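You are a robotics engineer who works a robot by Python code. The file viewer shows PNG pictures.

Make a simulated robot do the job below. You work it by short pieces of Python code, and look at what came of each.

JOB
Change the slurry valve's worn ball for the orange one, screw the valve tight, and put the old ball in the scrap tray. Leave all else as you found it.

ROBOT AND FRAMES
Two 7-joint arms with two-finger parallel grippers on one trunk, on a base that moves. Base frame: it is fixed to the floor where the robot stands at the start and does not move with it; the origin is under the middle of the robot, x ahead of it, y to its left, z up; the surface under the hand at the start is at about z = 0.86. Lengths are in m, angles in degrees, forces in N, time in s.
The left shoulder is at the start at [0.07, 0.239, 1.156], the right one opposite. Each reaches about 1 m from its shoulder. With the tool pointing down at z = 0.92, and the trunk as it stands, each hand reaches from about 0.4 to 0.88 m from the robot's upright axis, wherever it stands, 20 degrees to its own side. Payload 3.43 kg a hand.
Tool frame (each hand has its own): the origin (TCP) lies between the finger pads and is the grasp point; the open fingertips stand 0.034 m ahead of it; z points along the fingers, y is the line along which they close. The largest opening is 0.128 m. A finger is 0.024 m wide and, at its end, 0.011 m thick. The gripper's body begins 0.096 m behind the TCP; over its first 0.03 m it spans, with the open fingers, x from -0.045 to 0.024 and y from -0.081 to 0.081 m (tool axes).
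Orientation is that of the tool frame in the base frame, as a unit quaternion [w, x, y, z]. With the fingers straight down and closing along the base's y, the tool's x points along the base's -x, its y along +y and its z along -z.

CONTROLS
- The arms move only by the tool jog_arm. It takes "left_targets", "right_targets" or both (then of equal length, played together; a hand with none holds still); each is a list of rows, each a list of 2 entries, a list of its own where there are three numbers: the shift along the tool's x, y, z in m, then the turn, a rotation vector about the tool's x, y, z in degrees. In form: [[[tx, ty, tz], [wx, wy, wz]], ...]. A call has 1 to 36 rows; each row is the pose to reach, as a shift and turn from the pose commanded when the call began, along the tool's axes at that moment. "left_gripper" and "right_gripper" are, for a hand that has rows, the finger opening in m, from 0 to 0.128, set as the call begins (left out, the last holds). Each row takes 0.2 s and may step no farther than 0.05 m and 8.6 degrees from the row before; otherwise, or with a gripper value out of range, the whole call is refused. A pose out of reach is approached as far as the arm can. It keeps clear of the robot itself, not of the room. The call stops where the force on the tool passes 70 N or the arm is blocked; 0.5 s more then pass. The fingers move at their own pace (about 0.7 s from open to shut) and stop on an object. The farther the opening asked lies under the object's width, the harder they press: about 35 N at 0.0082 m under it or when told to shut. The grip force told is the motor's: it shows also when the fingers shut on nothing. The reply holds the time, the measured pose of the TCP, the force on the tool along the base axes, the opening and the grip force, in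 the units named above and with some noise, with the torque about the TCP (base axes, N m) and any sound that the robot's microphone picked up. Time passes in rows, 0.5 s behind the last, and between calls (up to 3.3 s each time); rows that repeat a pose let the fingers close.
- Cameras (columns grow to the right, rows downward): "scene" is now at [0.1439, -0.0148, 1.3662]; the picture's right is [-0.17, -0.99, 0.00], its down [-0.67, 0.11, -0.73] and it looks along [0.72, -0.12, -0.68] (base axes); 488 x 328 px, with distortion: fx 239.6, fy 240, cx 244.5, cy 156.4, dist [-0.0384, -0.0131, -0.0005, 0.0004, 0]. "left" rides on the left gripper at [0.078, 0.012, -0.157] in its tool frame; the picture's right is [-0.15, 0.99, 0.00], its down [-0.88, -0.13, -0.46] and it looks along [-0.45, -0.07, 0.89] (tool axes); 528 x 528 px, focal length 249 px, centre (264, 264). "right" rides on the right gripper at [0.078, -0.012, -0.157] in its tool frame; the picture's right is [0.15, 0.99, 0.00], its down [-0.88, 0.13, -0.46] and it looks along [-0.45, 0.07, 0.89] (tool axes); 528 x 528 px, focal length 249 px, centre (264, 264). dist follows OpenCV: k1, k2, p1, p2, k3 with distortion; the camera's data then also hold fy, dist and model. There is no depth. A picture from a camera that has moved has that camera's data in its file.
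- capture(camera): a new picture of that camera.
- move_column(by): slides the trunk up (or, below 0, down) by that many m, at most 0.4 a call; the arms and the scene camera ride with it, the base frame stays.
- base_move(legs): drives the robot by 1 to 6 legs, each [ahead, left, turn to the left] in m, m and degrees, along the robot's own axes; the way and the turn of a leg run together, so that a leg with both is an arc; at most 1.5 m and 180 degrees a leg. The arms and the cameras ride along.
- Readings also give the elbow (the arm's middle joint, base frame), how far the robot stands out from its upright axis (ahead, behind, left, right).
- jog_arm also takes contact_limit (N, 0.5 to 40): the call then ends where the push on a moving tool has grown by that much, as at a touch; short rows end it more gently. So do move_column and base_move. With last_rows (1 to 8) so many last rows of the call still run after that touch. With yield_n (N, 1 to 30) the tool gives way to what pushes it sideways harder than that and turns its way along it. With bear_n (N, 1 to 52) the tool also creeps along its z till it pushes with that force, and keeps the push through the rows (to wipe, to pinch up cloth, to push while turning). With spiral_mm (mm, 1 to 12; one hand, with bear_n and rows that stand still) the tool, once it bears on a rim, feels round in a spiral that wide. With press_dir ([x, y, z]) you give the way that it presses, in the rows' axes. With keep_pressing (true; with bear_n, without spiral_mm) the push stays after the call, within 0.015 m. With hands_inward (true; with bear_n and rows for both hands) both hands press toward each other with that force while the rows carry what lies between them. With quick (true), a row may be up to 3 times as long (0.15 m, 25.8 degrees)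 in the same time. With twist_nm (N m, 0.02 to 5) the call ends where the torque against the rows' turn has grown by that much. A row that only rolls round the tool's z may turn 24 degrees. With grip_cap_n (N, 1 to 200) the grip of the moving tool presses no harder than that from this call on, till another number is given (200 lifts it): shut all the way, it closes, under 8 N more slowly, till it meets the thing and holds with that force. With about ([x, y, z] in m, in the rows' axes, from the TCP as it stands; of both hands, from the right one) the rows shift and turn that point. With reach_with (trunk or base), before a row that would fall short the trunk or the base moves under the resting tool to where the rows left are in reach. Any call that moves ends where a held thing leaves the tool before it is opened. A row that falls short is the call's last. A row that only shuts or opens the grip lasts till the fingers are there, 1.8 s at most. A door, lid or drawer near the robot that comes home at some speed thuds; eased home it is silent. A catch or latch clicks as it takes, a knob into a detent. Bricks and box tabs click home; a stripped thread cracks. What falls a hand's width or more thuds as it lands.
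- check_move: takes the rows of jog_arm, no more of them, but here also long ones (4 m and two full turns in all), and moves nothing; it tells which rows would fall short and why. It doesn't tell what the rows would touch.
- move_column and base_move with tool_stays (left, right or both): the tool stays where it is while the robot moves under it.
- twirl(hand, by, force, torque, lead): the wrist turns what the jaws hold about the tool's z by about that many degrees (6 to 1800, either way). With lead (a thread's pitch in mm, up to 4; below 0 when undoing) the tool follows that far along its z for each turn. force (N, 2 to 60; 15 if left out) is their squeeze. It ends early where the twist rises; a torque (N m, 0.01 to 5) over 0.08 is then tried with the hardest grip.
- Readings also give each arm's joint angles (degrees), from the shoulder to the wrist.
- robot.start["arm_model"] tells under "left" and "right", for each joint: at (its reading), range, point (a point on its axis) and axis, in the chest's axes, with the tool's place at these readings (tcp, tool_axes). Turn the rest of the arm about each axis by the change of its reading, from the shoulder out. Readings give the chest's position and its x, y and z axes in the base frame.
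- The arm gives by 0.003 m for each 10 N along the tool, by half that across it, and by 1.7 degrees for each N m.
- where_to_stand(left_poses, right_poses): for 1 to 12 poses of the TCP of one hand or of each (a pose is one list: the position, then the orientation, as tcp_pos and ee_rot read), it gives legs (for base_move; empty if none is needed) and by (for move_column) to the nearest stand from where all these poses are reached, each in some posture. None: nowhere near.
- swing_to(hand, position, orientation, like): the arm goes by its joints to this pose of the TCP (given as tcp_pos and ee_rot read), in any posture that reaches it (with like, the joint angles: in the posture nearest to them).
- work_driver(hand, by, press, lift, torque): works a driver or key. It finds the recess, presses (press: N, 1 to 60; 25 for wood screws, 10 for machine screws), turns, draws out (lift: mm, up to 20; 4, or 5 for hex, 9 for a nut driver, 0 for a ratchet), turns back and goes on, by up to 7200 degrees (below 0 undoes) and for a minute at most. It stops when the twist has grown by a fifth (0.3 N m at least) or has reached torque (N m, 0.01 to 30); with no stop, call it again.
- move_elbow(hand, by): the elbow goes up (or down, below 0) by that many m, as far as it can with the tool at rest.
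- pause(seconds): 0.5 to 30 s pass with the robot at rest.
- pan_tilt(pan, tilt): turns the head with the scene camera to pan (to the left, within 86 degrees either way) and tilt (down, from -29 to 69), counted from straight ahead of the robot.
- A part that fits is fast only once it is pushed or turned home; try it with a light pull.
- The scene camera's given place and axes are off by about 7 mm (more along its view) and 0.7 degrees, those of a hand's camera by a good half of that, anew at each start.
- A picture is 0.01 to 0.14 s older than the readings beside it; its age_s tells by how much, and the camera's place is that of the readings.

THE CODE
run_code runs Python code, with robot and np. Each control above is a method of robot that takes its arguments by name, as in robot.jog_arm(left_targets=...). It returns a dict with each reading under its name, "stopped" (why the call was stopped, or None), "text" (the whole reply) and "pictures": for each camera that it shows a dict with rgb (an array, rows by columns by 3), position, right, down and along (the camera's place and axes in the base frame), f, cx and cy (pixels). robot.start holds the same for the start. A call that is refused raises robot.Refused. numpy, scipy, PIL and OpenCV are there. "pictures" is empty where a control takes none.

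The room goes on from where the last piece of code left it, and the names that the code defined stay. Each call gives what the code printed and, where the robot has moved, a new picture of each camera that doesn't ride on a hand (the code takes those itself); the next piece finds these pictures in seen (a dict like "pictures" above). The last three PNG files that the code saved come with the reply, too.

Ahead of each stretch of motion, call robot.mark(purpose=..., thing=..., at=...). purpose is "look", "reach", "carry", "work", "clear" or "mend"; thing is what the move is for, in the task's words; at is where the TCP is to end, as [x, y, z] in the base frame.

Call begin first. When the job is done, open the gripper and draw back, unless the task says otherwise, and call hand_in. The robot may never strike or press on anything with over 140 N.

Request:
begin()

```text
The code runs in /workdir/runs/start0.
time_s: 0.0
left_tcp_pos: [0.6058, 0.2216, 1.1626]
left_ee_rot: [-0.001, -0.001, 1.0, 0.0]
left_force: [0.6, 0.2, 0.2]
left_ft_torque: [-0.02, 0.0, 0.03]
left_width: 0.1278
left_grip_force: 0.1
left_joint angles: [103.5, 36.0, -71.9, 91.4, -77.5, 115.2, -119.9]
left_elbow: [0.4233, 0.4673, 1.2527]
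right_tcp_pos: [0.562, -0.2176, 1.2177]
right_ee_rot: [-0.001, 0.0, 1.0, 0.0]
right_force: [0.8, -0.1, -0.2]
right_ft_torque: [0.0, 0.01, -0.05]
right_width: 0.1283
right_grip_force: 0.1
right_joint angles: [112.8, 37.5, -76.0, 94.5, -68.0, 115.2, -115.8]
right_elbow: [0.3966, -0.4742, 1.304]
trunk travel left (down, up): [-0.636, 0.304]
robot x, y, heading: [0.0029, 0.0012, -0.1]
stands out: [0.662, 0.299, 0.549, 0.556]
chest position: [0.0057, 0.0, 1.1562]
chest axes: [[1.0, 0.0, -0.0044], [0.0, 1.0, 0.0], [0.0044, 0.0, 1.0]]
head pan, tilt: [-9.6, 42.7]
at 0 s; pictures: scene
```

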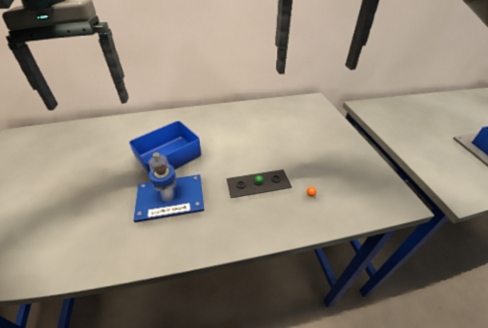

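```python
from PIL import Image
import cv2, json
print(robot.start.keys())
def save(p,name,scale=1,crop=None):
    im=Image.fromarray(p['rgb'])
    if crop: im=im.crop(crop)
    im=im.resize((int(im.width*scale),int(im.height*scale)),Image.BICUBIC)
    im.save(name)
pics={}
for c in ['scene','left','right']:
    r=robot.capture(camera=c)
    p=r['pictures'][c]; pics[c]=p
    print(c,{k:v for k,v in p.items() if k!='rgb'})
    save(p,c+'.png',2.5 if c=='scene' else 2)
print(r['text'])
print(robot.start['arm_model'])
```

```text
dict_keys(['stopped', 'text', 'time_s', 'left_tcp_pos', 'left_ee_rot', 'left_force', 'left_ft_torque', 'left_width', 'left_grip_force', 'left_joint angles', 'left_elbow', 'right_tcp_pos', 'right_ee_rot', 'right_force', 'right_ft_torque', 'right_width', 'right_grip_force', 'right_joint angles', 'right_elbow', 'trunk travel left (down, up)', 'robot x, y, heading', 'stands out', 'chest position', 'chest axes', 'head pan, tilt', 'pictures', 'arm_model'])
scene {'position': array([ 0.1439, -0.0148,  1.3662]), 'right': array([-1.659e-01, -9.861e-01,  7.000e-04]), 'down': array([-0.6715,  0.1125, -0.7324]), 'along': array([ 0.7222, -0.122 , -0.6809]), 'f': 239.6, 'cx': 244.5, 'cy': 156.4, 'fy': 240.0, 'dist': array([-0.0384, -0.0131, -0.0005,  0.0004,  0.    ]), 'model': 'radial', 'age_s': 0.046}
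left {'position': array([0.5276, 0.2333, 1.3177]), 'right': array([ 0.1464,  0.9892, -0.    ]), 'down': array([ 0.8805, -0.1303,  0.4558]), 'along': array([ 0.451 , -0.0667, -0.8901]), 'f': 248.9, 'cx': 264.0, 'cy': 264.0, 'age_s': 0.042}
right {'position': array([ 0.484 , -0.2296,  1.3749]), 'right': array([-0.1453,  0.9894, -0.001 ]), 'down': array([0.8806, 0.1299, 0.4556]), 'along': array([ 0.451 ,  0.0653, -0.8902]), 'f': 248.9, 'cx': 264.0, 'cy': 264.0, 'age_s': 0.025}
taken
{'left': {'at': [103.45, 35.95, -71.86, 91.45, -77.46, 115.22, -119.89], 'range': [[-66.0, 170.0], [-23.0, 147.0], [-147.0, 147.0], [2.0, 144.0], [-164.0, 164.0], [-115.0, 115.0], [-172.0, 172.0]], 'point': [[0.0649, 0.1633, 0.0006], [0.0649, 0.2395, 0.0006], [0.166, 0.3149, 0.0253], [0.4171, 0.4659, 0.097], [0.4915, 0.4, 0.1499], [0.5941, 0.2206, 0.2482], [0.5945, 0.2206, 0.1932]], 'axis': [[0.0, -1.0, 0.0], [-0.2369, 0.0, 0.9715], [-0.7864, -0.5871, -0.1918], [0.4027, -0.252, -0.88], [-0.4483, 0.7839, -0.4296], [0.8664, 0.4993, 0.0068], [-0.0078, -0.0001, 1.0]], 'slides': [False, False, False, False, False, False, False], 'tcp': [0.5959, 0.2206, 0.0122], 'tool_axes': [[-1.0, -0.0012, -0.0078], [-0.0012, 1.0, 0.0001], [0.0078, 0.0001, -1.0]]}, 'right': {'at': [112.75, 37.49, -75.97, 94.46, -68.04, 115.18, -115.81], 'range': [[-66.0, 170.0], [-23.0, 147.0], [-147.0, 147.0], [2.0, 144.0], [-164.0, 164.0], [-115.0, 115.0], [-172.0, 172.0]], 'point': [[0.0649, -0.1633, 0.0007], [0.0649, -0.2394, 0.0007], [0.1588, -0.3176, 0.0405], [0.3925, -0.475, 0.1483], [0.4595, -0.4051, 0.2057], [0.5489, -0.2186, 0.3037], [0.5493, -0.2186, 0.2487]], 'axis': [[0.0, -1.0, 0.0], [0.3908, 0.0, -0.9205], [0.7304, -0.6086, 0.3101], [-0.5149, -0.1923, 0.8354], [0.3907, 0.8148, 0.4283], [-0.9002, 0.4354, -0.007], [0.0077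, -0.0001, -1.0]], 'slides': [False, False, False, False, False, False, False], 'tcp': [0.5507, -0.2186, 0.0677], 'tool_axes': [[-1.0, 0.0, -0.0077], [0.0, 1.0, -0.0001], [0.0077, -0.0001, -1.0]]}}
at 0 s; pictures: scene.png, left.png, right.png
```

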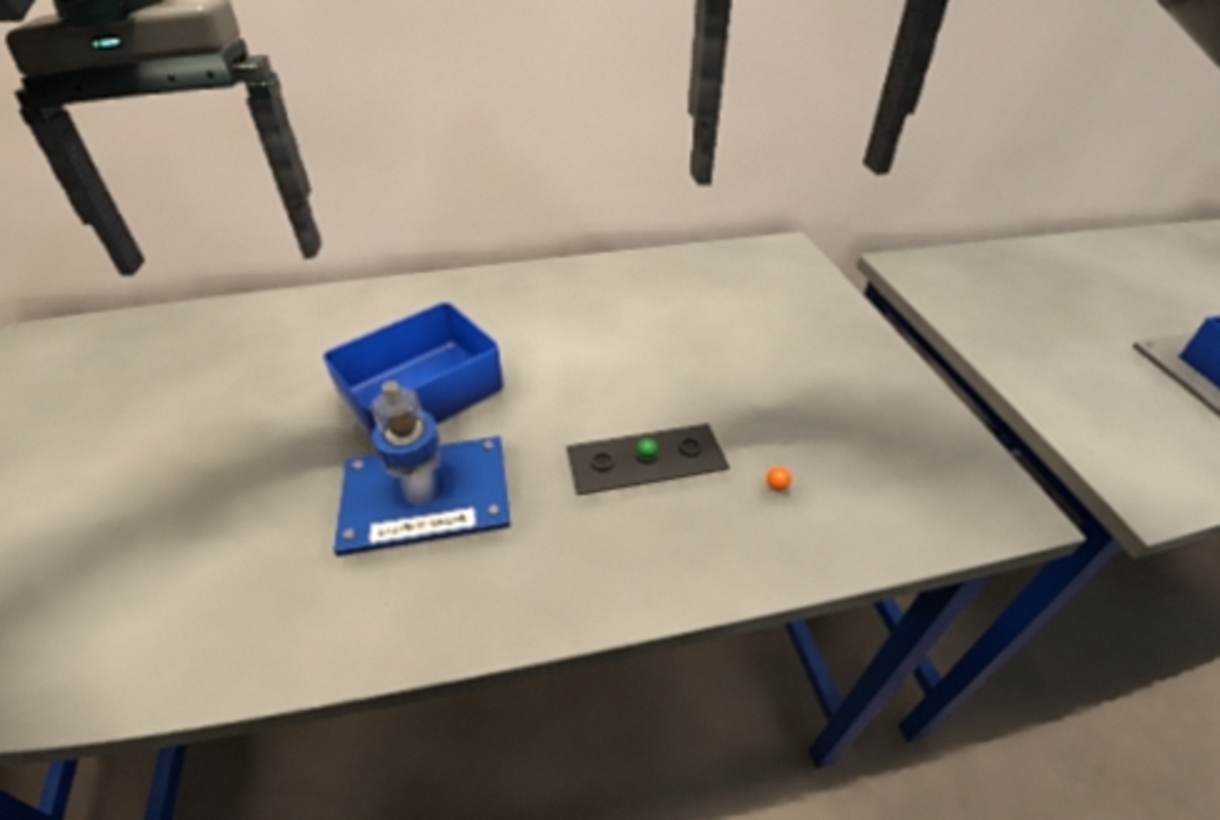

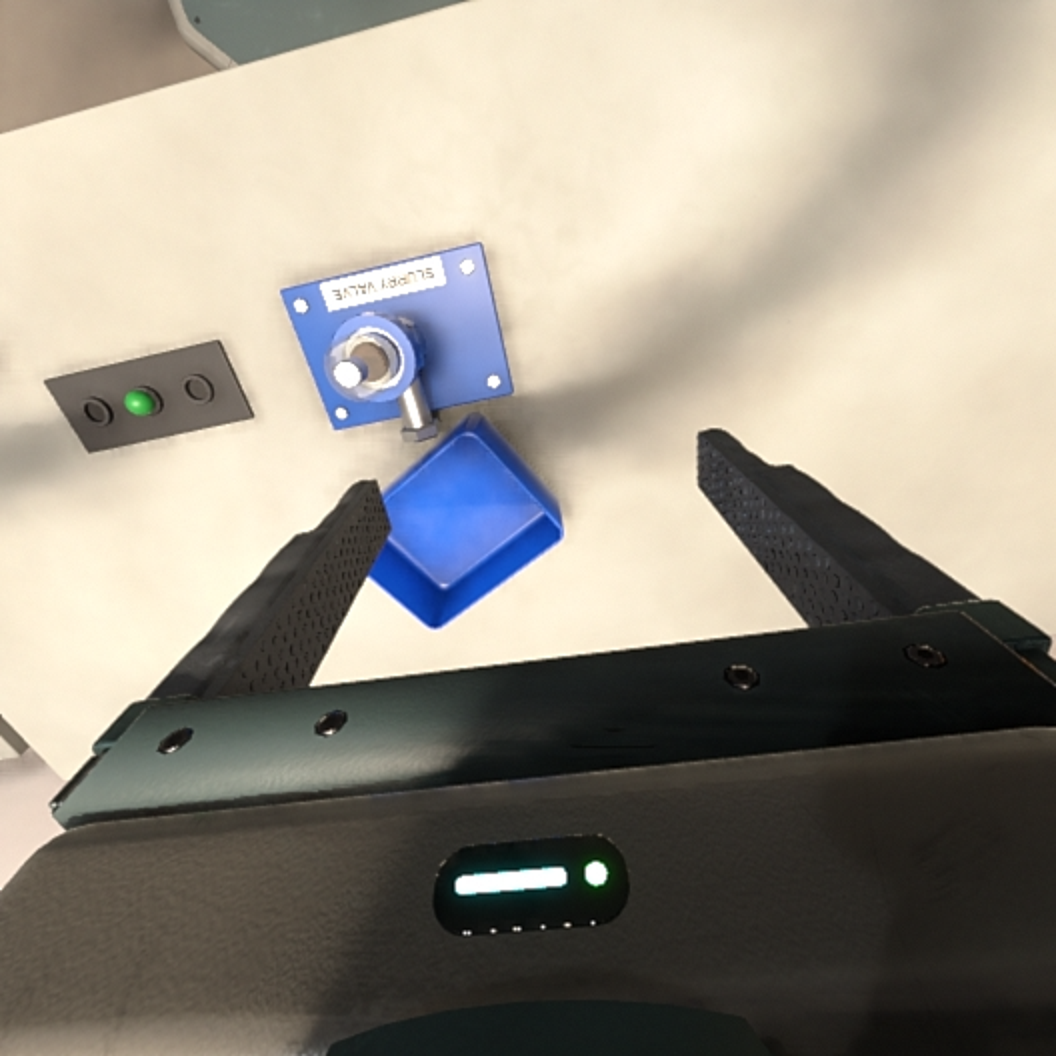

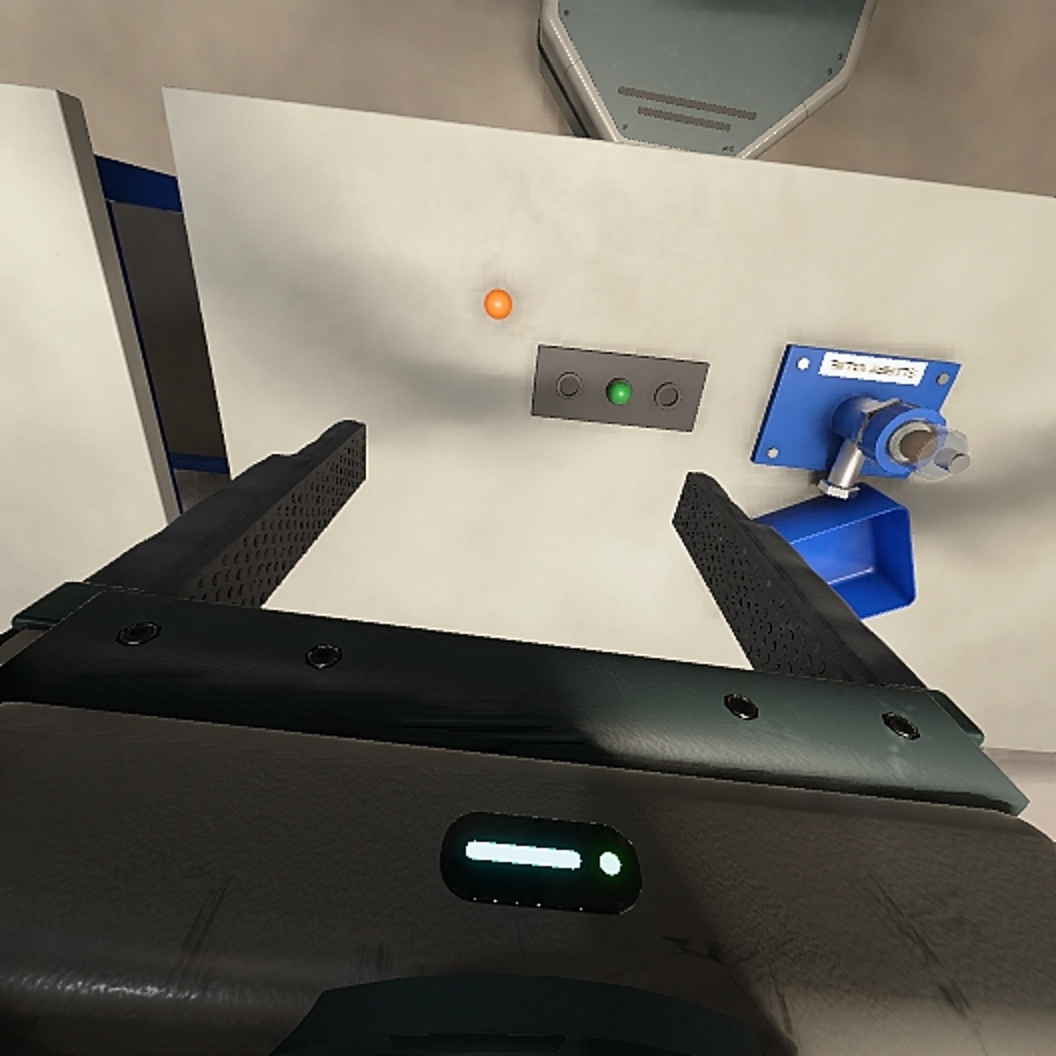

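```python
def avgcap(c,n=6):
    ims=[]
    for i in range(n):
        r=robot.capture(camera=c); p=r['pictures'][c]; ims.append(p['rgb'].astype(float))
    p=dict(p); p['rgb']=np.clip(np.mean(ims,0),0,255).astype(np.uint8); return p
P0={c:avgcap(c) for c in ['scene','left','right']}
save(P0['scene'],'scene.png',10,(120,135,220,235))
save(P0['left'],'left.png',9,(130,115,250,235))
save(P0['right'],'right.png',9,(375,160,495,280))
```

```text
at 0 s; pictures: scene.png, left.png, right.png
```

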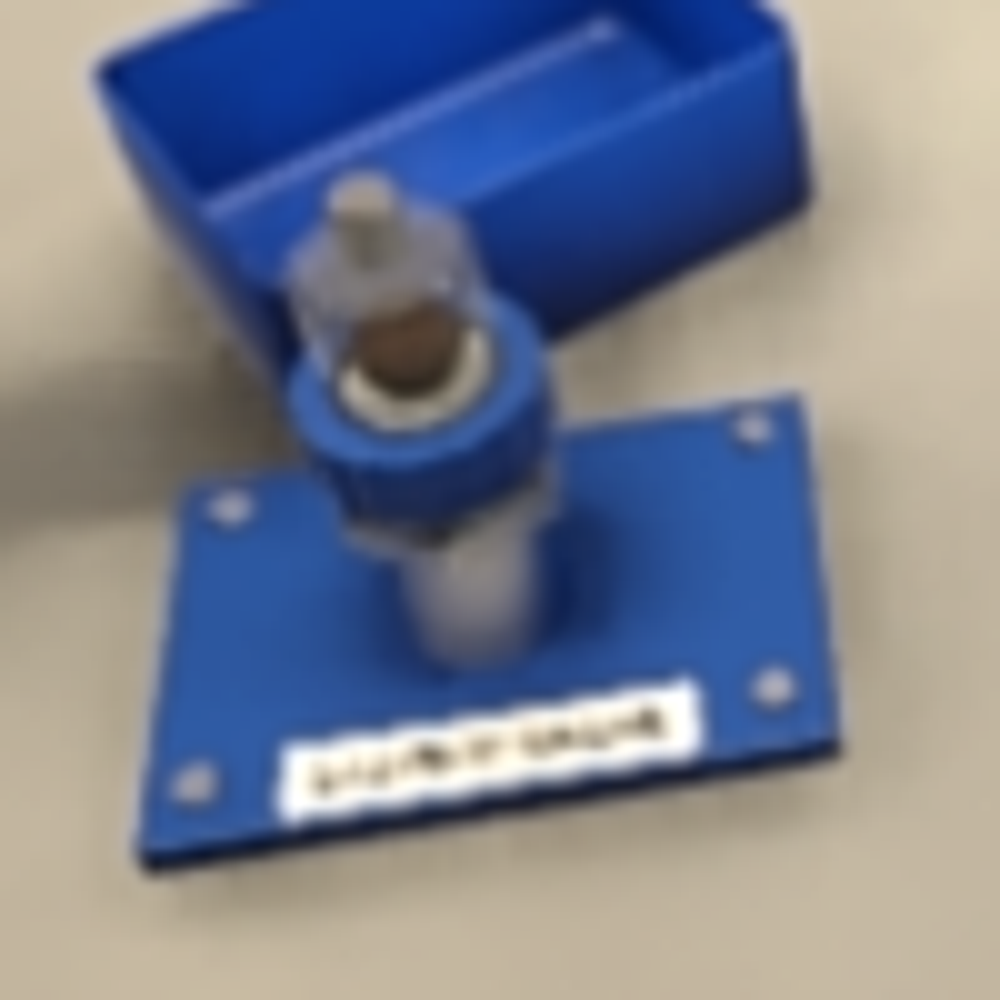

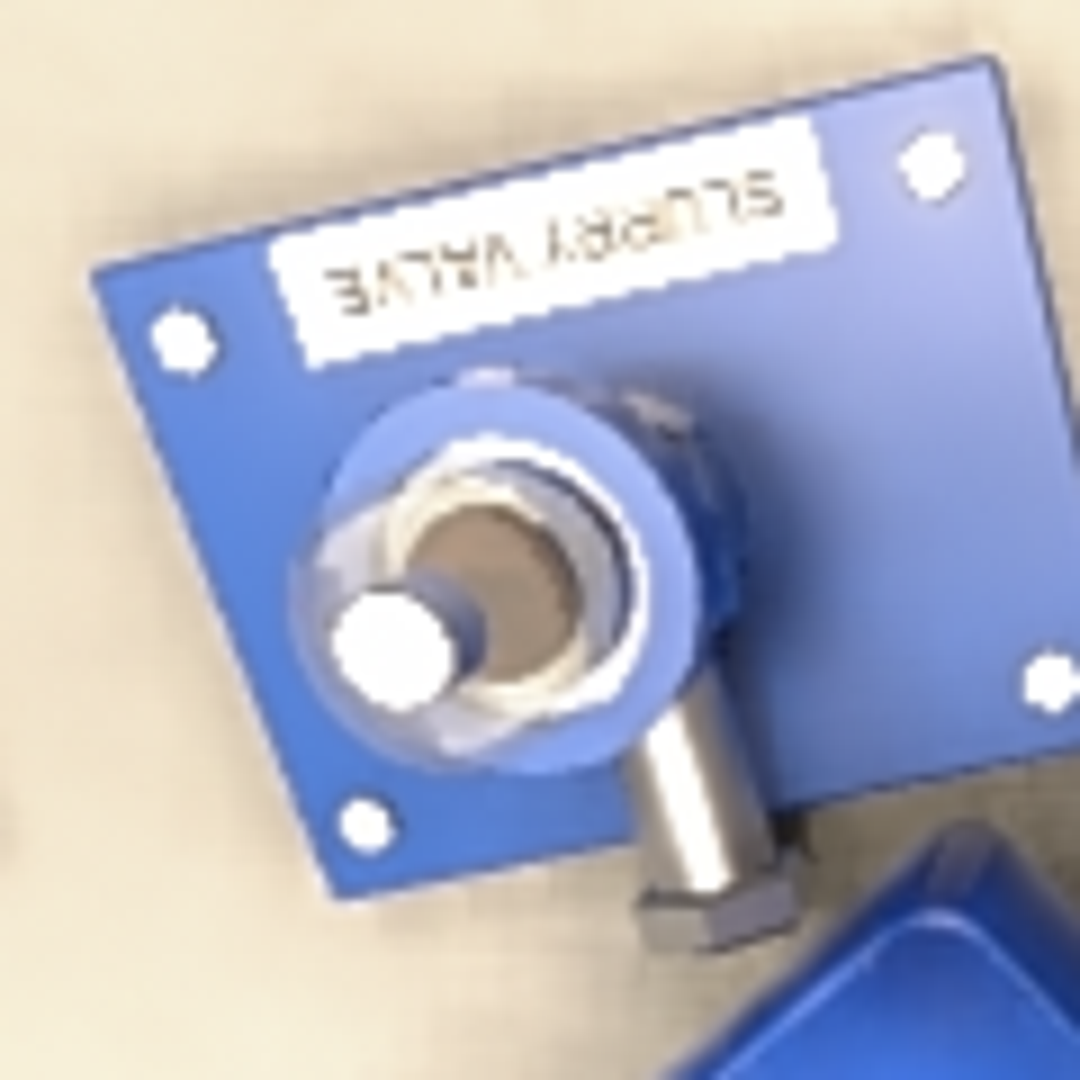

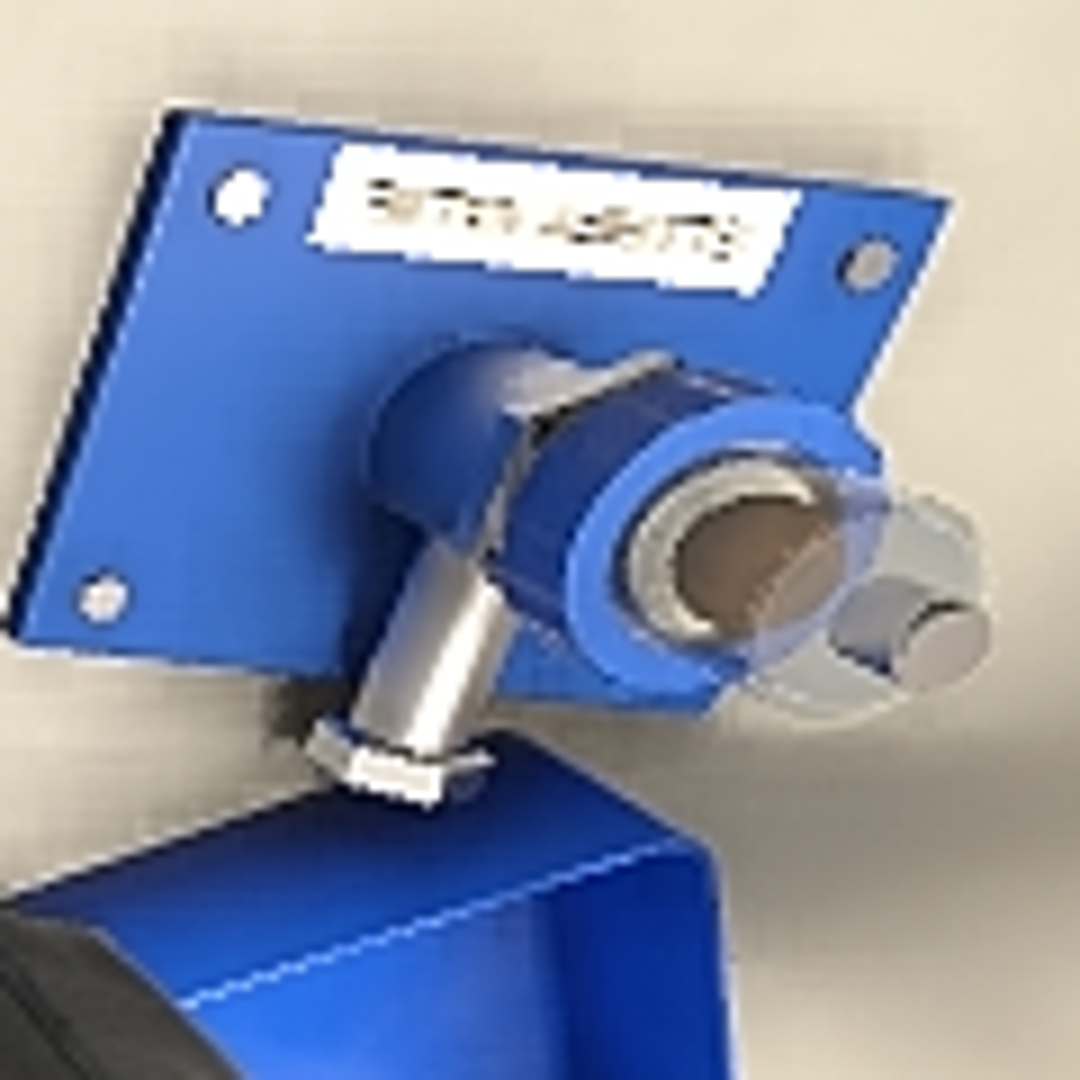

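```python
from scipy.spatial.transform import Rotation as R, Slerp
from scipy.optimize import least_squares
def ray(p,u,v):
    fy=p.get('fy',p['f'])
    if 'dist' in p:
        K=np.array([[p['f'],0,p['cx']],[0,fy,p['cy']],[0,0,1]])
        x,y=cv2.undistortPoints(np.array([[[u,v]]],float),K,np.array(p['dist']))[0,0]
    else:
        x=(u-p['cx'])/p['f']; y=(v-p['cy'])/fy
    d=x*np.array(p['right'])+y*np.array(p['down'])+np.array(p['along'])
    return np.array(p['position']),d/np.linalg.norm(d)
def proj(p,X):
    X=np.atleast_2d(X)-np.array(p['position'])
    z=X@np.array(p['along']); x=X@np.array(p['right'])/z; y=X@np.array(p['down'])/z
    if 'dist' in p:
        k1,k2,p1,p2,k3=p['dist']; r2=x*x+y*y; s=1+k1*r2+k2*r2**2+k3*r2**3
        x,y=x*s+2*p1*x*y+p2*(r2+2*x*x), y*s+p1*(r2+2*y*y)+2*p2*x*y
    return np.stack([p['cx']+p['f']*x,p['cy']+p.get('fy',p['f'])*y],1)
def onz(p,u,v,z):
    o,d=ray(p,u,v); return o+d*(z-o[2])/d[2]
def tri(rs):
    A=np.zeros((3,3));b=np.zeros(3)
    for o,d in rs:
        M=np.eye(3)-np.outer(d,d);A+=M;b+=M@o
    X=np.linalg.solve(A,b)
    return X,[float(np.linalg.norm(np.cross(X-o,d))) for o,d in rs]
np.set_printoptions(precision=4,suppress=True)
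S=lambda x,y:(120+x/10-.5,135+y/10-.5)
L=lambda x,y:(130+x/9-.5,115+y/9-.5)
Rr=lambda x,y:(375+x/9-.5,160+y/9-.5)
obs={'boltNL':dict(scene=S(195,783),left=L(932,165),right=Rr(868,265)),
'boltNR':dict(scene=S(773,687),left=L(184,342),right=Rr(240,196)),
'boltFL':dict(scene=S(230,508),left=L(1052,683)),
'boltFR':dict(scene=S(752,427),left=L(367,824),right=Rr(103,598)),
'top':dict(scene=S(362,195),left=L(393,648),right=Rr(945,648)),
'ball':dict(scene=S(407,350),left=L(492,592),right=Rr(760,565)),
'nuttop':dict(scene=S(417,378),left=L(507,578),right=Rr(728,550)),
}
def blob(p,mask_fn):
    m=mask_fn(p['rgb'].astype(int)).astype(np.uint8)
    n,lab,st,ce=cv2.connectedComponentsWithStats(m)
    if n<2: return None
    i=1+np.argmax(st[1:,4]); return ce[i],st[i]
org=lambda a:(a[...,0]>150)&(a[...,0]-a[...,2]>110)&(a[...,0]-a[...,1]>45)
grn=lambda a:(a[...,1]-a[...,0]>25)&(a[...,1]-a[...,2]>25)
for c in P0: print(c,blob(P0[c],org),blob(P0[c],grn))
obs['orange']={c:tuple(blob(P0[c],org)[0]) for c in ['scene','right']}
for k,o in obs.items():
    print(k,*tri([ray(P0[c],*uv) for c,uv in o.items()]))
    if 'left' in o and 'right' in o: print('    LR',*tri([ray(P0[c],*o[c]) for c in ['left','right']]))
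save(P0['scene'],'scene.png',8,(215,150,335,220))
save(P0['left'],'left.png',9,(10,150,140,240))
save(P0['right'],'right.png',8,(230,130,370,230))
```

```text
scene (array([311.1129, 190.5968]), array([307, 187,   9,   8,  62], dtype=int32)) (array([258.4706, 178.5686]), array([255, 175,   8,   8,  51], dtype=int32))
left None (array([ 68.8562, 201.1176]), array([ 62, 195,  15,  13, 153], dtype=int32))
right (array([248.7205, 151.7019]), array([242, 145,  14,  15, 161], dtype=int32)) (array([309.7426, 196.0297]), array([305, 191,  11,  11, 101], dtype=int32))
boltNL [0.515  0.1858 0.8695] [0.001382429523211534, 0.0005185856516444826, 0.0014729676097650411]
    LR [0.5155 0.1856 0.8719] [0.00016624024470329854, 0.00016624024470327485]
boltNR [0.5221 0.0445 0.8687] [0.0014621335885528037, 0.0013011644551782363, 0.0013363423855154118]
    LR [0.5226 0.0448 0.8707] [0.0007239087556370789, 0.0007239087556373129]
boltFL [0.6071 0.1901 0.8652] [0.00018128701437371668, 0.0001812870143736429]
boltFR [0.6132 0.0488 0.8676] [0.0016374746011908316, 0.0006921978834743979, 0.0014372766904489043]
    LR [0.6132 0.0494 0.8695] [0.00022424075763174674, 0.00022424075763198187]
top [0.5645 0.1168 1.0088] [0.0018447628991301755, 0.0005791253766247326, 0.0015212608047501285]
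    LR [0.5646 0.1178 1.0099] [0.00015164577768377084, 0.0001516457776836386]
ball [0.564  0.1176 0.9615] [0.002200297097700912, 0.0005474295875928906, 0.0021309086632217726]
    LR [0.5643 0.118  0.9641] [0.00017764572226922987, 0.00017764572226910874]
nuttop [0.5635 0.1175 0.9524] [0.002324842824575426, 0.0003332733739630437, 0.002369793021281396]
    LR [0.5639 0.1179 0.9551] [0.0004688971644886721, 0.0004688971644885574]
orange [ 0.5124 -0.2556  0.8679] [0.0011493520351408522, 0.0011493520351408858]
at 0 s; pictures: scene.png, left.png, right.png
```

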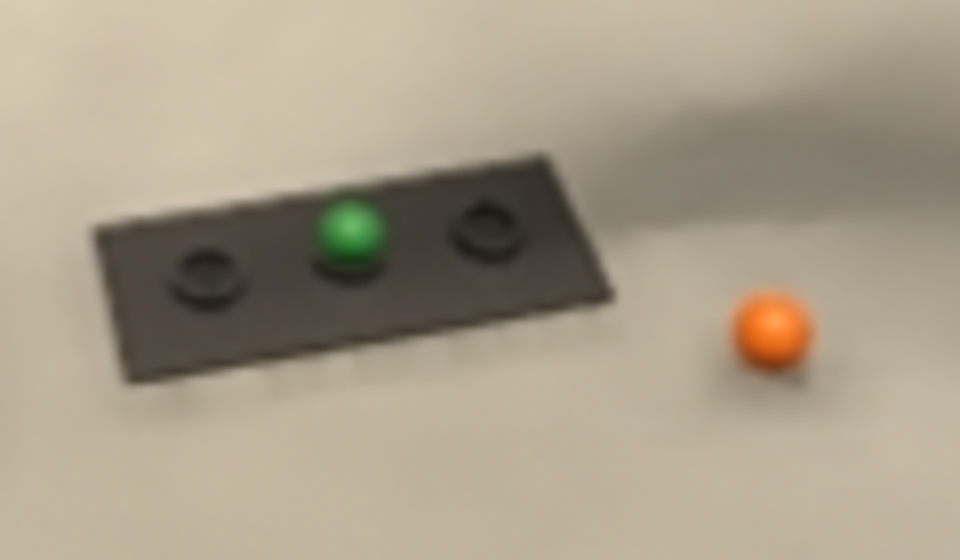

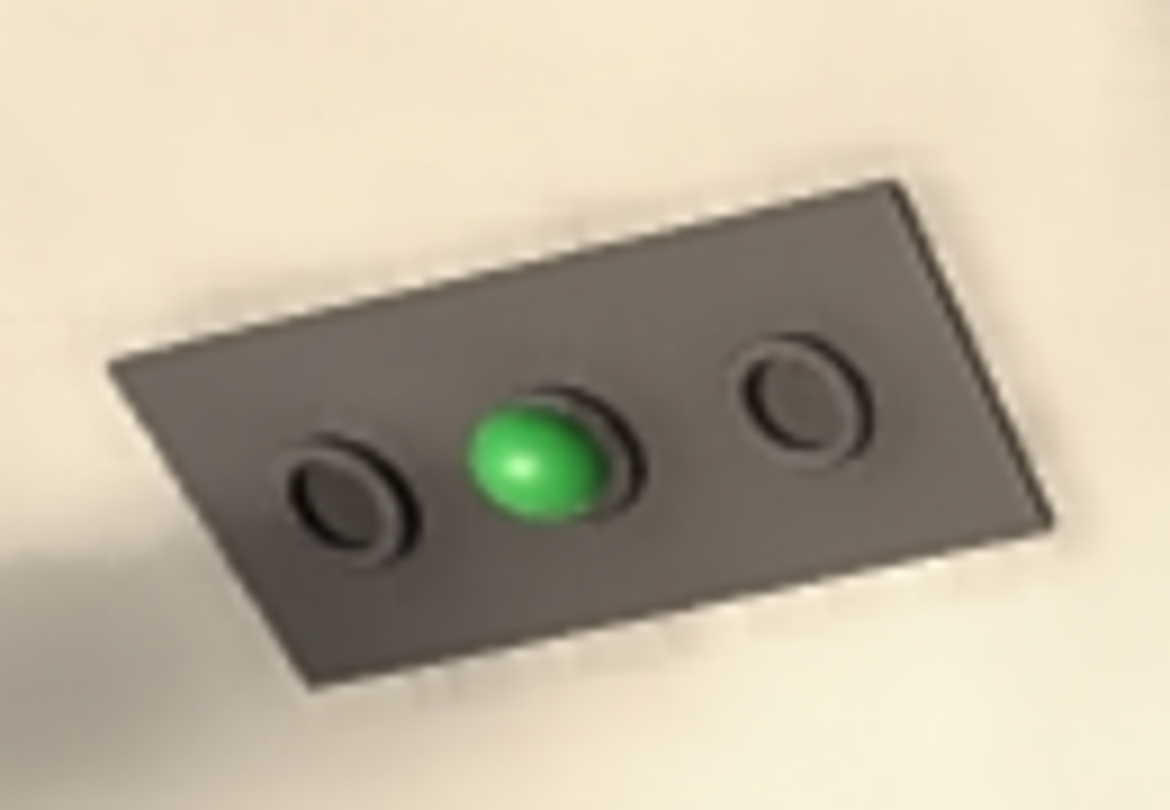

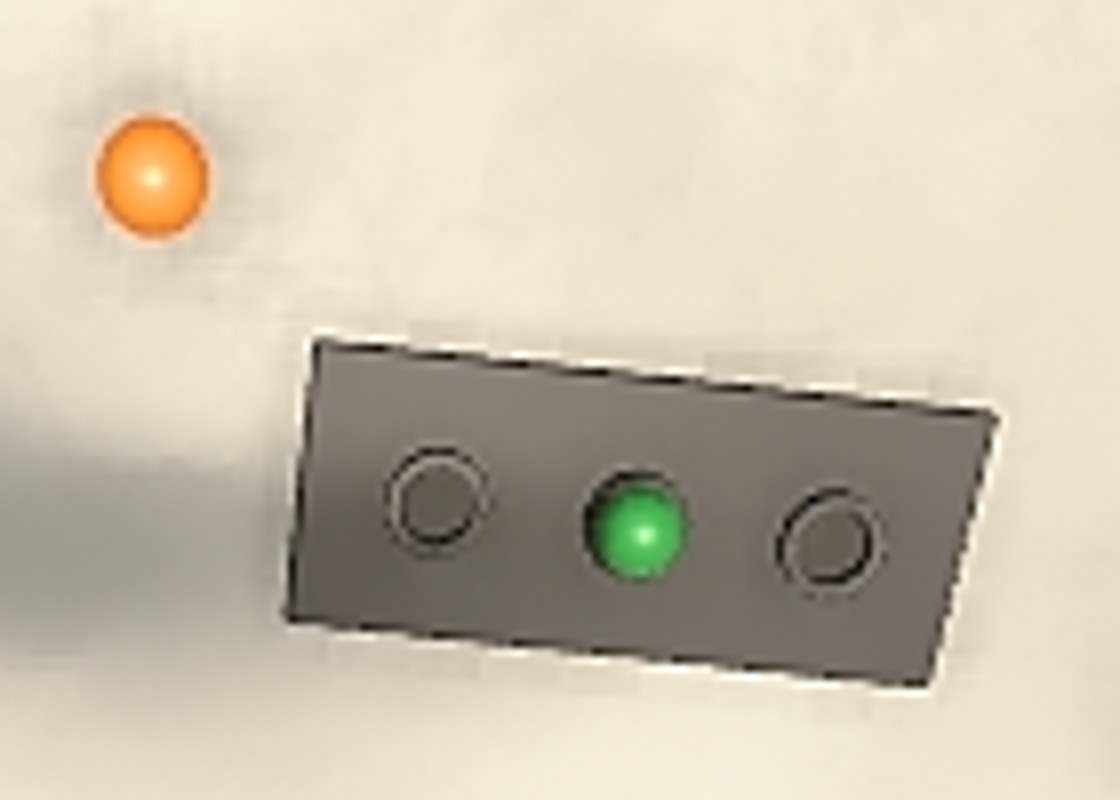

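```python
from PIL import ImageDraw
def circ(c,r,z,n=72):
    t=np.linspace(0,2*np.pi,n+1); return np.stack([c[0]+r*np.cos(t),c[1]+r*np.sin(t),np.full_like(t,z)],1)
def overlay(p,name,curves,scale,crop):
    im=Image.fromarray(p['rgb']).crop(crop); im=im.resize((int(im.width*scale),int(im.height*scale)),Image.BICUBIC)
    d=ImageDraw.Draw(im)
    cols=['red','lime','yellow','magenta','cyan','orange','white']
    for i,cv in enumerate(curves):
        uv=(proj(p,cv)+.5-np.array(crop[:2]))*scale
        d.line([tuple(x) for x in uv],fill=cols[i%7],width=1)
    im.save(name)
V=np.array([0.5642,0.1179])
cur=[circ(V,.0285,.955),circ(V,.0285,.931),circ(V,.019,.994),circ(V,.0078,1.010),circ(V,.019,.955)]
overlay(P0['scene'],'scene.png',cur,10,(120,135,220,235))
overlay(P0['left'],'left.png',cur,12,(150,145,235,230))
overlay(P0['right'],'right.png',cur,12,(405,180,495,260))
# tray corners (rim)
tr={'near':dict(scene=None,left=(478/2,412/2),right=(908/2,506/2)),}
print(tri([ray(P0['left'],130+945/9-.5,115+912/9-.5),ray(P0['right'],375+708/9-.5,160+845/9-.5)]))
print(tri([ray(P0['left'],563/2,535/2),ray(P0['right'],915/2,602/2),ray(P0['scene'],*S(100,72))]))
print(tri([ray(P0['left'],437/2,628/2),ray(P0['scene'],447/2.5,303/2.5)]))
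print(onz(P0['scene'],498/2.5,345/2.5,0.91))
for uv in [((122,362),(313,338)),((1053,520),(932,688)),((893,180),(998,412)),((312,687),(287,620))]:
    print('mat',tri([ray(P0['left'],10+uv[0][0]/9-.5,150+uv[0][1]/9-.5),ray(P0['right'],230+uv[1][0]/8-.5,130+uv[1][1]/8-.5)]))
```

```text
(array([0.633 , 0.1699, 0.9268]), [0.00017391231637193166, 0.00017391231637186162])
(array([0.7388, 0.2335, 0.9226]), [0.0005677544440649597, 0.004255253829450339, 0.0046964321942498])
(array([0.8374, 0.092 , 0.907 ]), [0.0006075428960708329, 0.0006075428960710297])
[0.7318 0.0262 0.91  ]
mat (array([ 0.5464, -0.2122,  0.8533]), [0.002302456197271346, 0.002302456197271181])
mat (array([ 0.6061, -0.0365,  0.8581]), [0.00011184015727806451, 0.00011184015727809506])
mat (array([ 0.5372, -0.0409,  0.8579]), [0.0013356484197465028, 0.0013356484197464074])
mat (array([ 0.6154, -0.2083,  0.8566]), [0.0018292461885727857, 0.0018292461885727816])
at 0 s; pictures: scene.png, left.png, right.png
```

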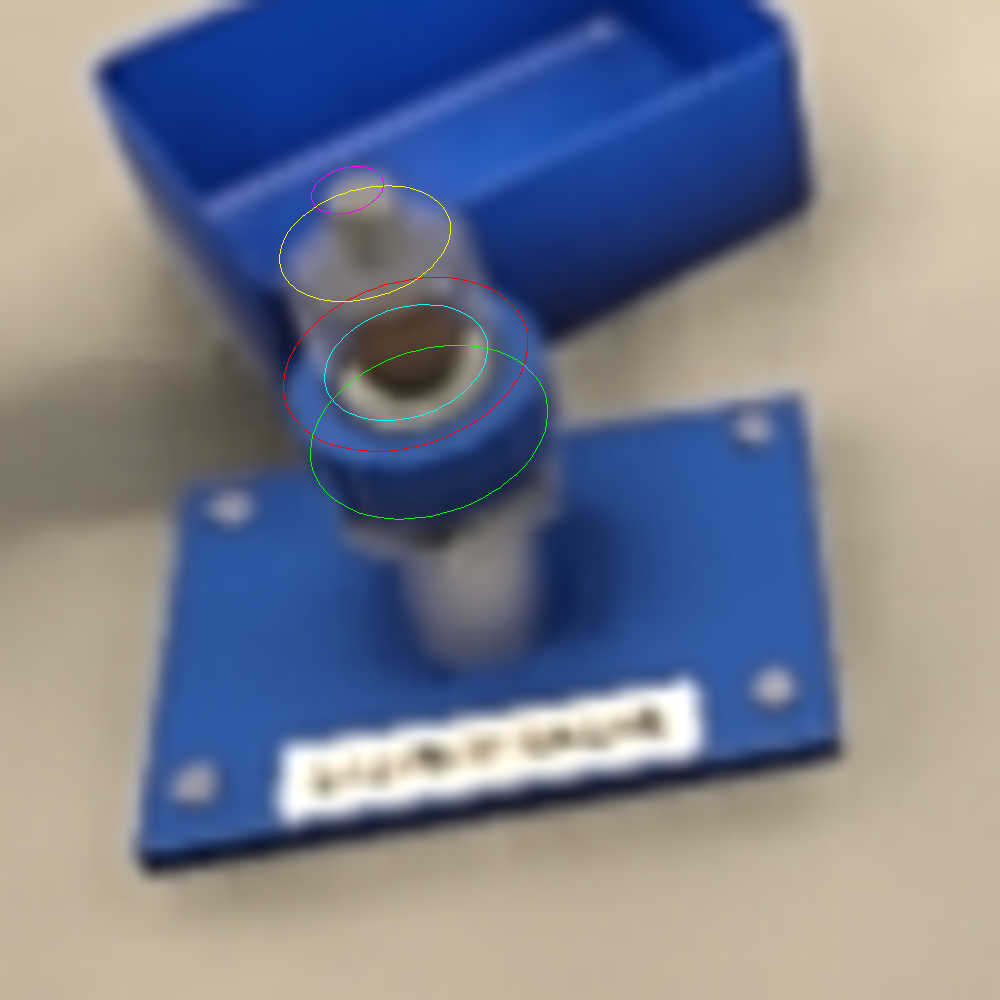

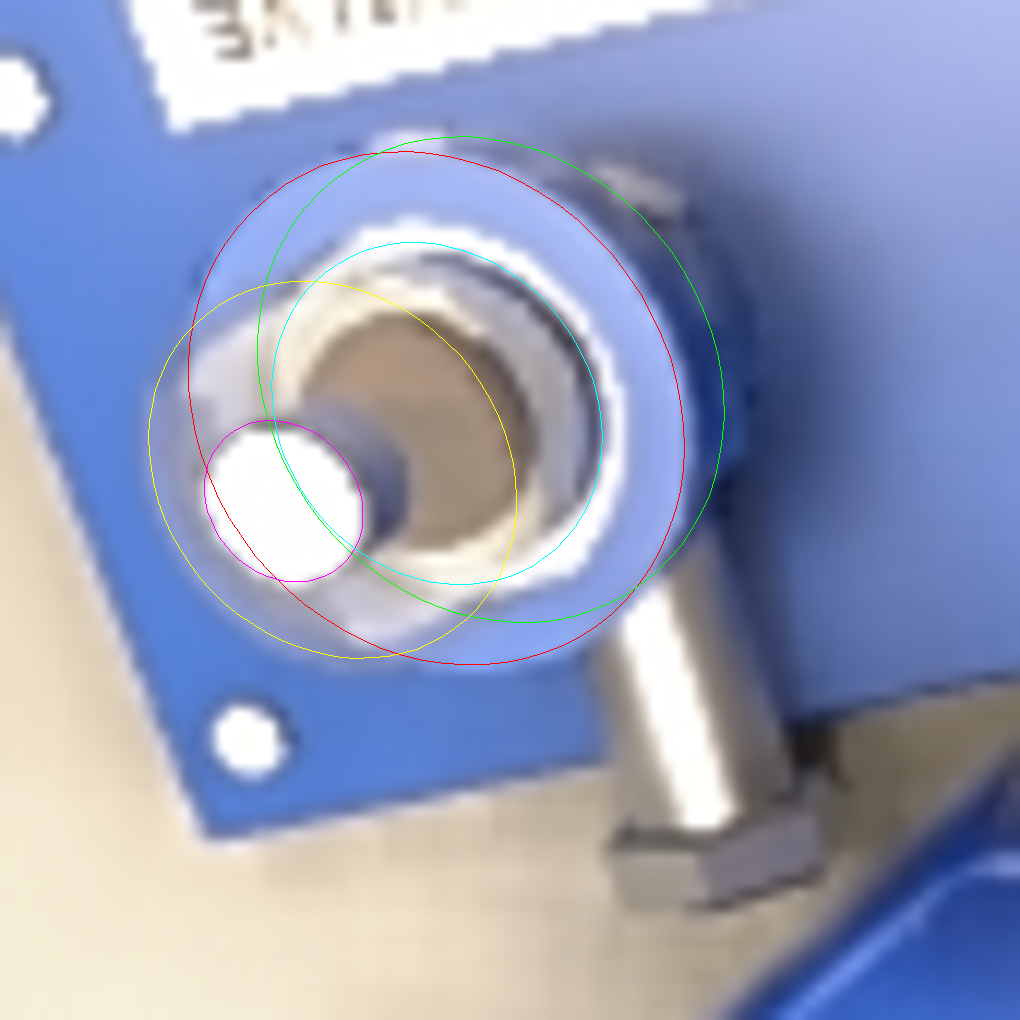

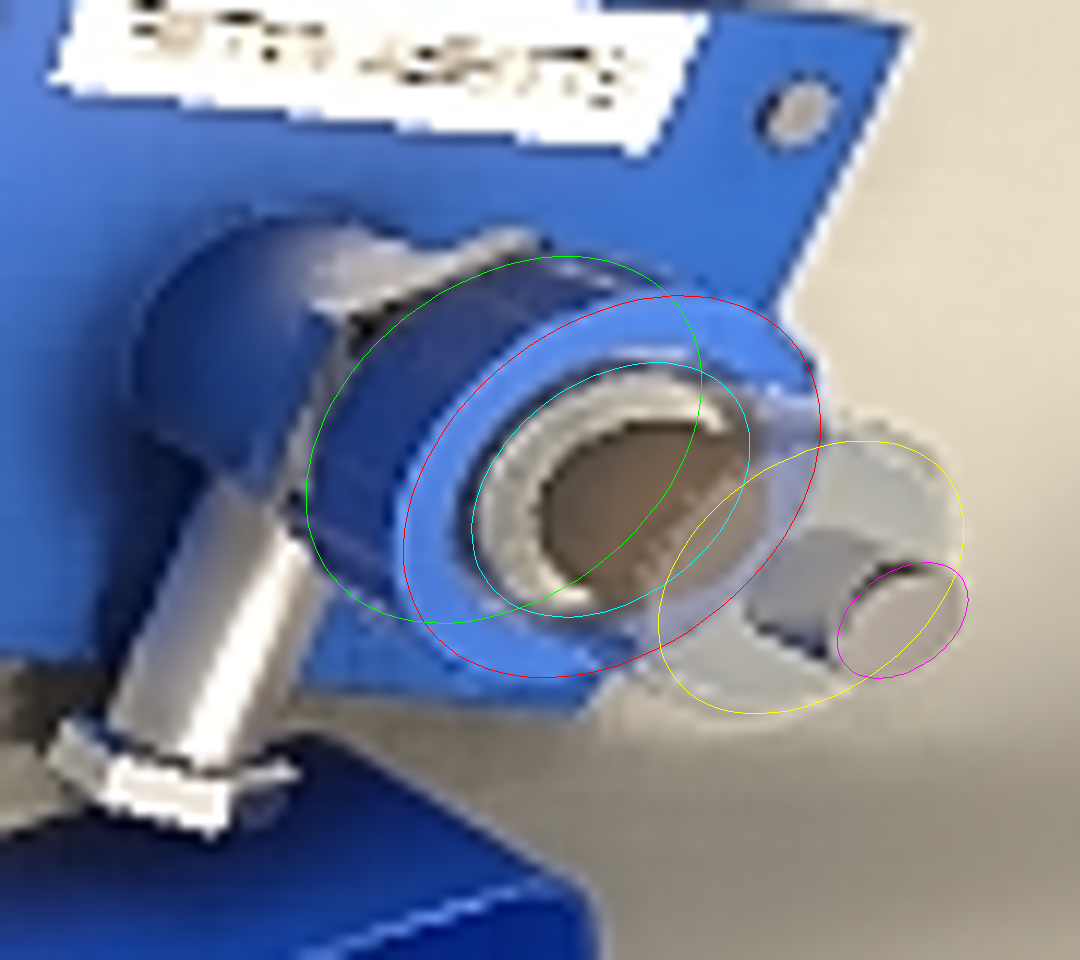

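```python
robot.mark(purpose='look',thing='scrap tray',at=list(robot.start['left_tcp_pos']))
r=robot.pan_tilt(pan=-42,tilt=38)
p=robot.capture(camera='scene')['pictures']['scene']; save(p,'scene_r.png',2.2)
r=robot.pan_tilt(pan=5,tilt=42)
print(r['text'])
```

```text
time_s: 2.9
left_tcp_pos: [0.6061, 0.2218, 1.1627]
left_ee_rot: [-0.001, -0.001, 1.0, 0.0]
left_force: [0.2, 0.6, 0.0]
left_ft_torque: [0.0, 0.02, -0.01]
left_width: 0.1278
left_grip_force: 0.1
left_joint angles: [103.5, 35.9, -71.9, 91.3, -77.5, 115.3, -120.0]
left_elbow: [0.4233, 0.4673, 1.2527]
right_tcp_pos: [0.5624, -0.2175, 1.2178]
right_ee_rot: [-0.001, 0.0, 1.0, 0.0]
right_force: [-0.1, 0.4, 0.0]
right_ft_torque: [-0.01, -0.02, 0.0]
right_width: 0.1283
right_grip_force: 0.1
right_joint angles: [112.7, 37.4, -76.0, 94.3, -68.0, 115.2, -115.9]
right_elbow: [0.3966, -0.4742, 1.304]
trunk travel left (down, up): [-0.636, 0.304]
robot x, y, heading: [0.0029, 0.0012, -0.1]
stands out: [0.662, 0.299, 0.549, 0.555]
chest position: [0.0057, 0.0, 1.1562]
chest axes: [[1.0, 0.0, -0.0044], [0.0, 1.0, 0.0], [0.0044, 0.0, 1.0]]
head pan, tilt: [5.0, 41.9]
at 3 s; pictures: scene, scene_r.png
```

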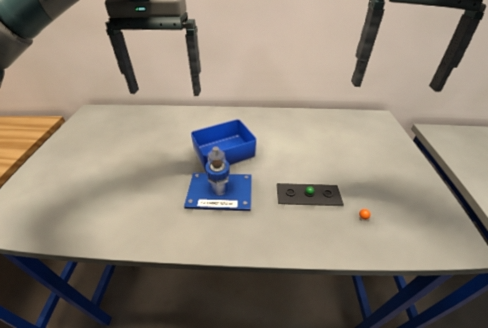

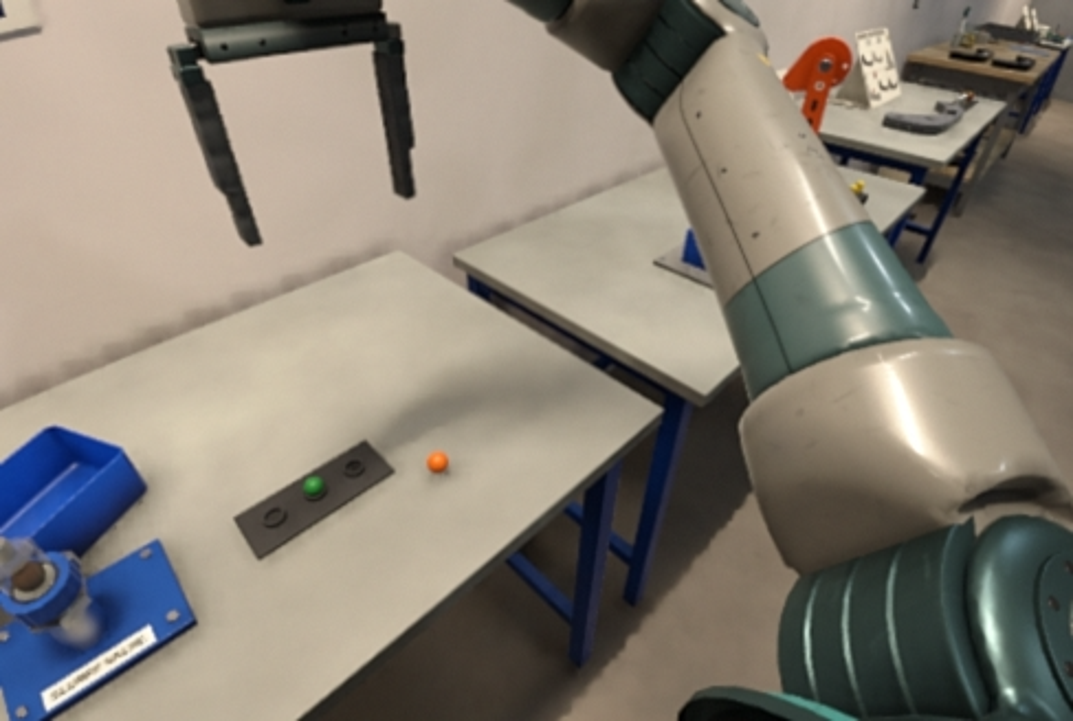

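```python
def q2R(q): return R.from_quat([q[1],q[2],q[3],q[0]])
def R2q(r): x,y,z,w=r.as_quat(); return [w,x,y,z]
DOWN=q2R([0,0,1,0])
def yawR(a): return R.from_euler('z',a,degrees=True)*DOWN
last=r
def pose(h,r=None):
    r=r or last
    return np.array(r[h+'_tcp_pos']),q2R(r[h+'_ee_rot'])
CMD={h:pose(h) for h in ['left','right']}
def plan(h,wps,step=0.035,astep=7.5,n=None,smooth=0):
    p0,r0=CMD[h]
    ps=[p0]+[np.array(w[0],float) for w in wps]; rs=[r0]
    for w in wps: rs.append(w[1] if w[1] is not None else rs[-1])
    seg=[max(np.linalg.norm(ps[i+1]-ps[i])/step,np.degrees((rs[i].inv()*rs[i+1]).magnitude())/astep,1e-6) for i in range(len(wps))]
    T=np.concatenate([[0],np.cumsum(seg)])
    if n is None: n=max(2,int(np.ceil(T[-1]*1.25))+1)
    # eased trapezoid
    tt=np.linspace(0,1,401); v=np.clip(np.minimum(tt,1-tt)/0.2,0,1); s=np.concatenate([[0],np.cumsum((v[1:]+v[:-1])/2)]); s/=s[-1]
    u=np.clip(np.interp(np.arange(1,n+1)/n,tt,s)*T[-1],0,T[-1])
    f=lambda x:np.array([np.interp(x,T,[p[k] for p in ps]) for k in range(3)])
    sl=Slerp(T,R.concatenate(rs))
    out=[]
    for x in u:
        w=min(smooth,x,T[-1]-x)
        pp=np.mean([f(x+d) for d in np.linspace(-w,w,11)],0) if w>0 else f(x)
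        out.append((pp,sl(x)))
    return out
def rows(h,poses):
    p0,r0=CMD[h]
    return [[[float(a) for a in r0.inv().apply(p-p0)],[float(a) for a in np.degrees((r0.inv()*rr).as_rotvec())]] for p,rr in poses]
def brief(r,hs=('left','right')):
    print('t',r['time_s'],'stopped',r['stopped'])
    for h in hs:
        p,rr=pose(h,r); e=(rr*DOWN.inv()).as_euler('zyx',degrees=True)
        print(' ',h,p,'yaw,pitch,roll',e.round(2),'F',r[h+'_force'],'T',r[h+'_ft_torque'],'w',r[h+'_width'],'g',r[h+'_grip_force'],'q',r[h+'_joint angles'])
    known=('time_s','left_','right_','trunk','robot x','stands','chest','head')
    ex=[l for l in r['text'].split('\n') if not l.startswith(known) or 'mean' in l]
    if ex: print('  ',ex)
def go(left=None,right=None,**kw):
    global last
    a={}
    if left: a['left_targets']=rows('left',left)
    if right: a['right_targets']=rows('right',right)
    r=robot.jog_arm(**a,**kw); last=r
    for h,ps in (('left',left),('right',right)):
        if ps: CMD[h]=ps[-1] if not r['stopped'] else pose(h,r)
    brief(r,[h for h,ps in (('left',left),('right',right)) if ps]); return r
pl=plan('left',[([V[0],V[1],1.075],yawR(0)),([V[0],V[1],1.055],None)],smooth=1)
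print(robot.check_move(left_targets=rows('left',pl+[(np.array([V[0],V[1],0.968]),yawR(0))]))['text'])
robot.mark(purpose='reach',thing="slurry valve's nut",at=[V[0],V[1],0.969])
r=go(left=pl,left_gripper=0.085)
P1=avgcap('left',4)
overlay(P1,'left.png',cur,4,(130,130,400,400))
save(P1,'left_full.png',2)
```

```text
every row is in reach
t 5.5 stopped None
  left [0.5628 0.1182 1.0568] yaw,pitch,roll [ 0.11  0.23 -0.  ] F [0.2, 0.4, 0.4] T [0.05, 0.02, 0.0] w 0.0855 g 0.1 q [106.0, 31.0, -90.1, 105.0, -74.7, 94.2, -105.4]
   ["left joints allow a turn about the tool's z of: [70.0, -300.0]"]
at 6 s; pictures: scene, left.png, left_full.png
```

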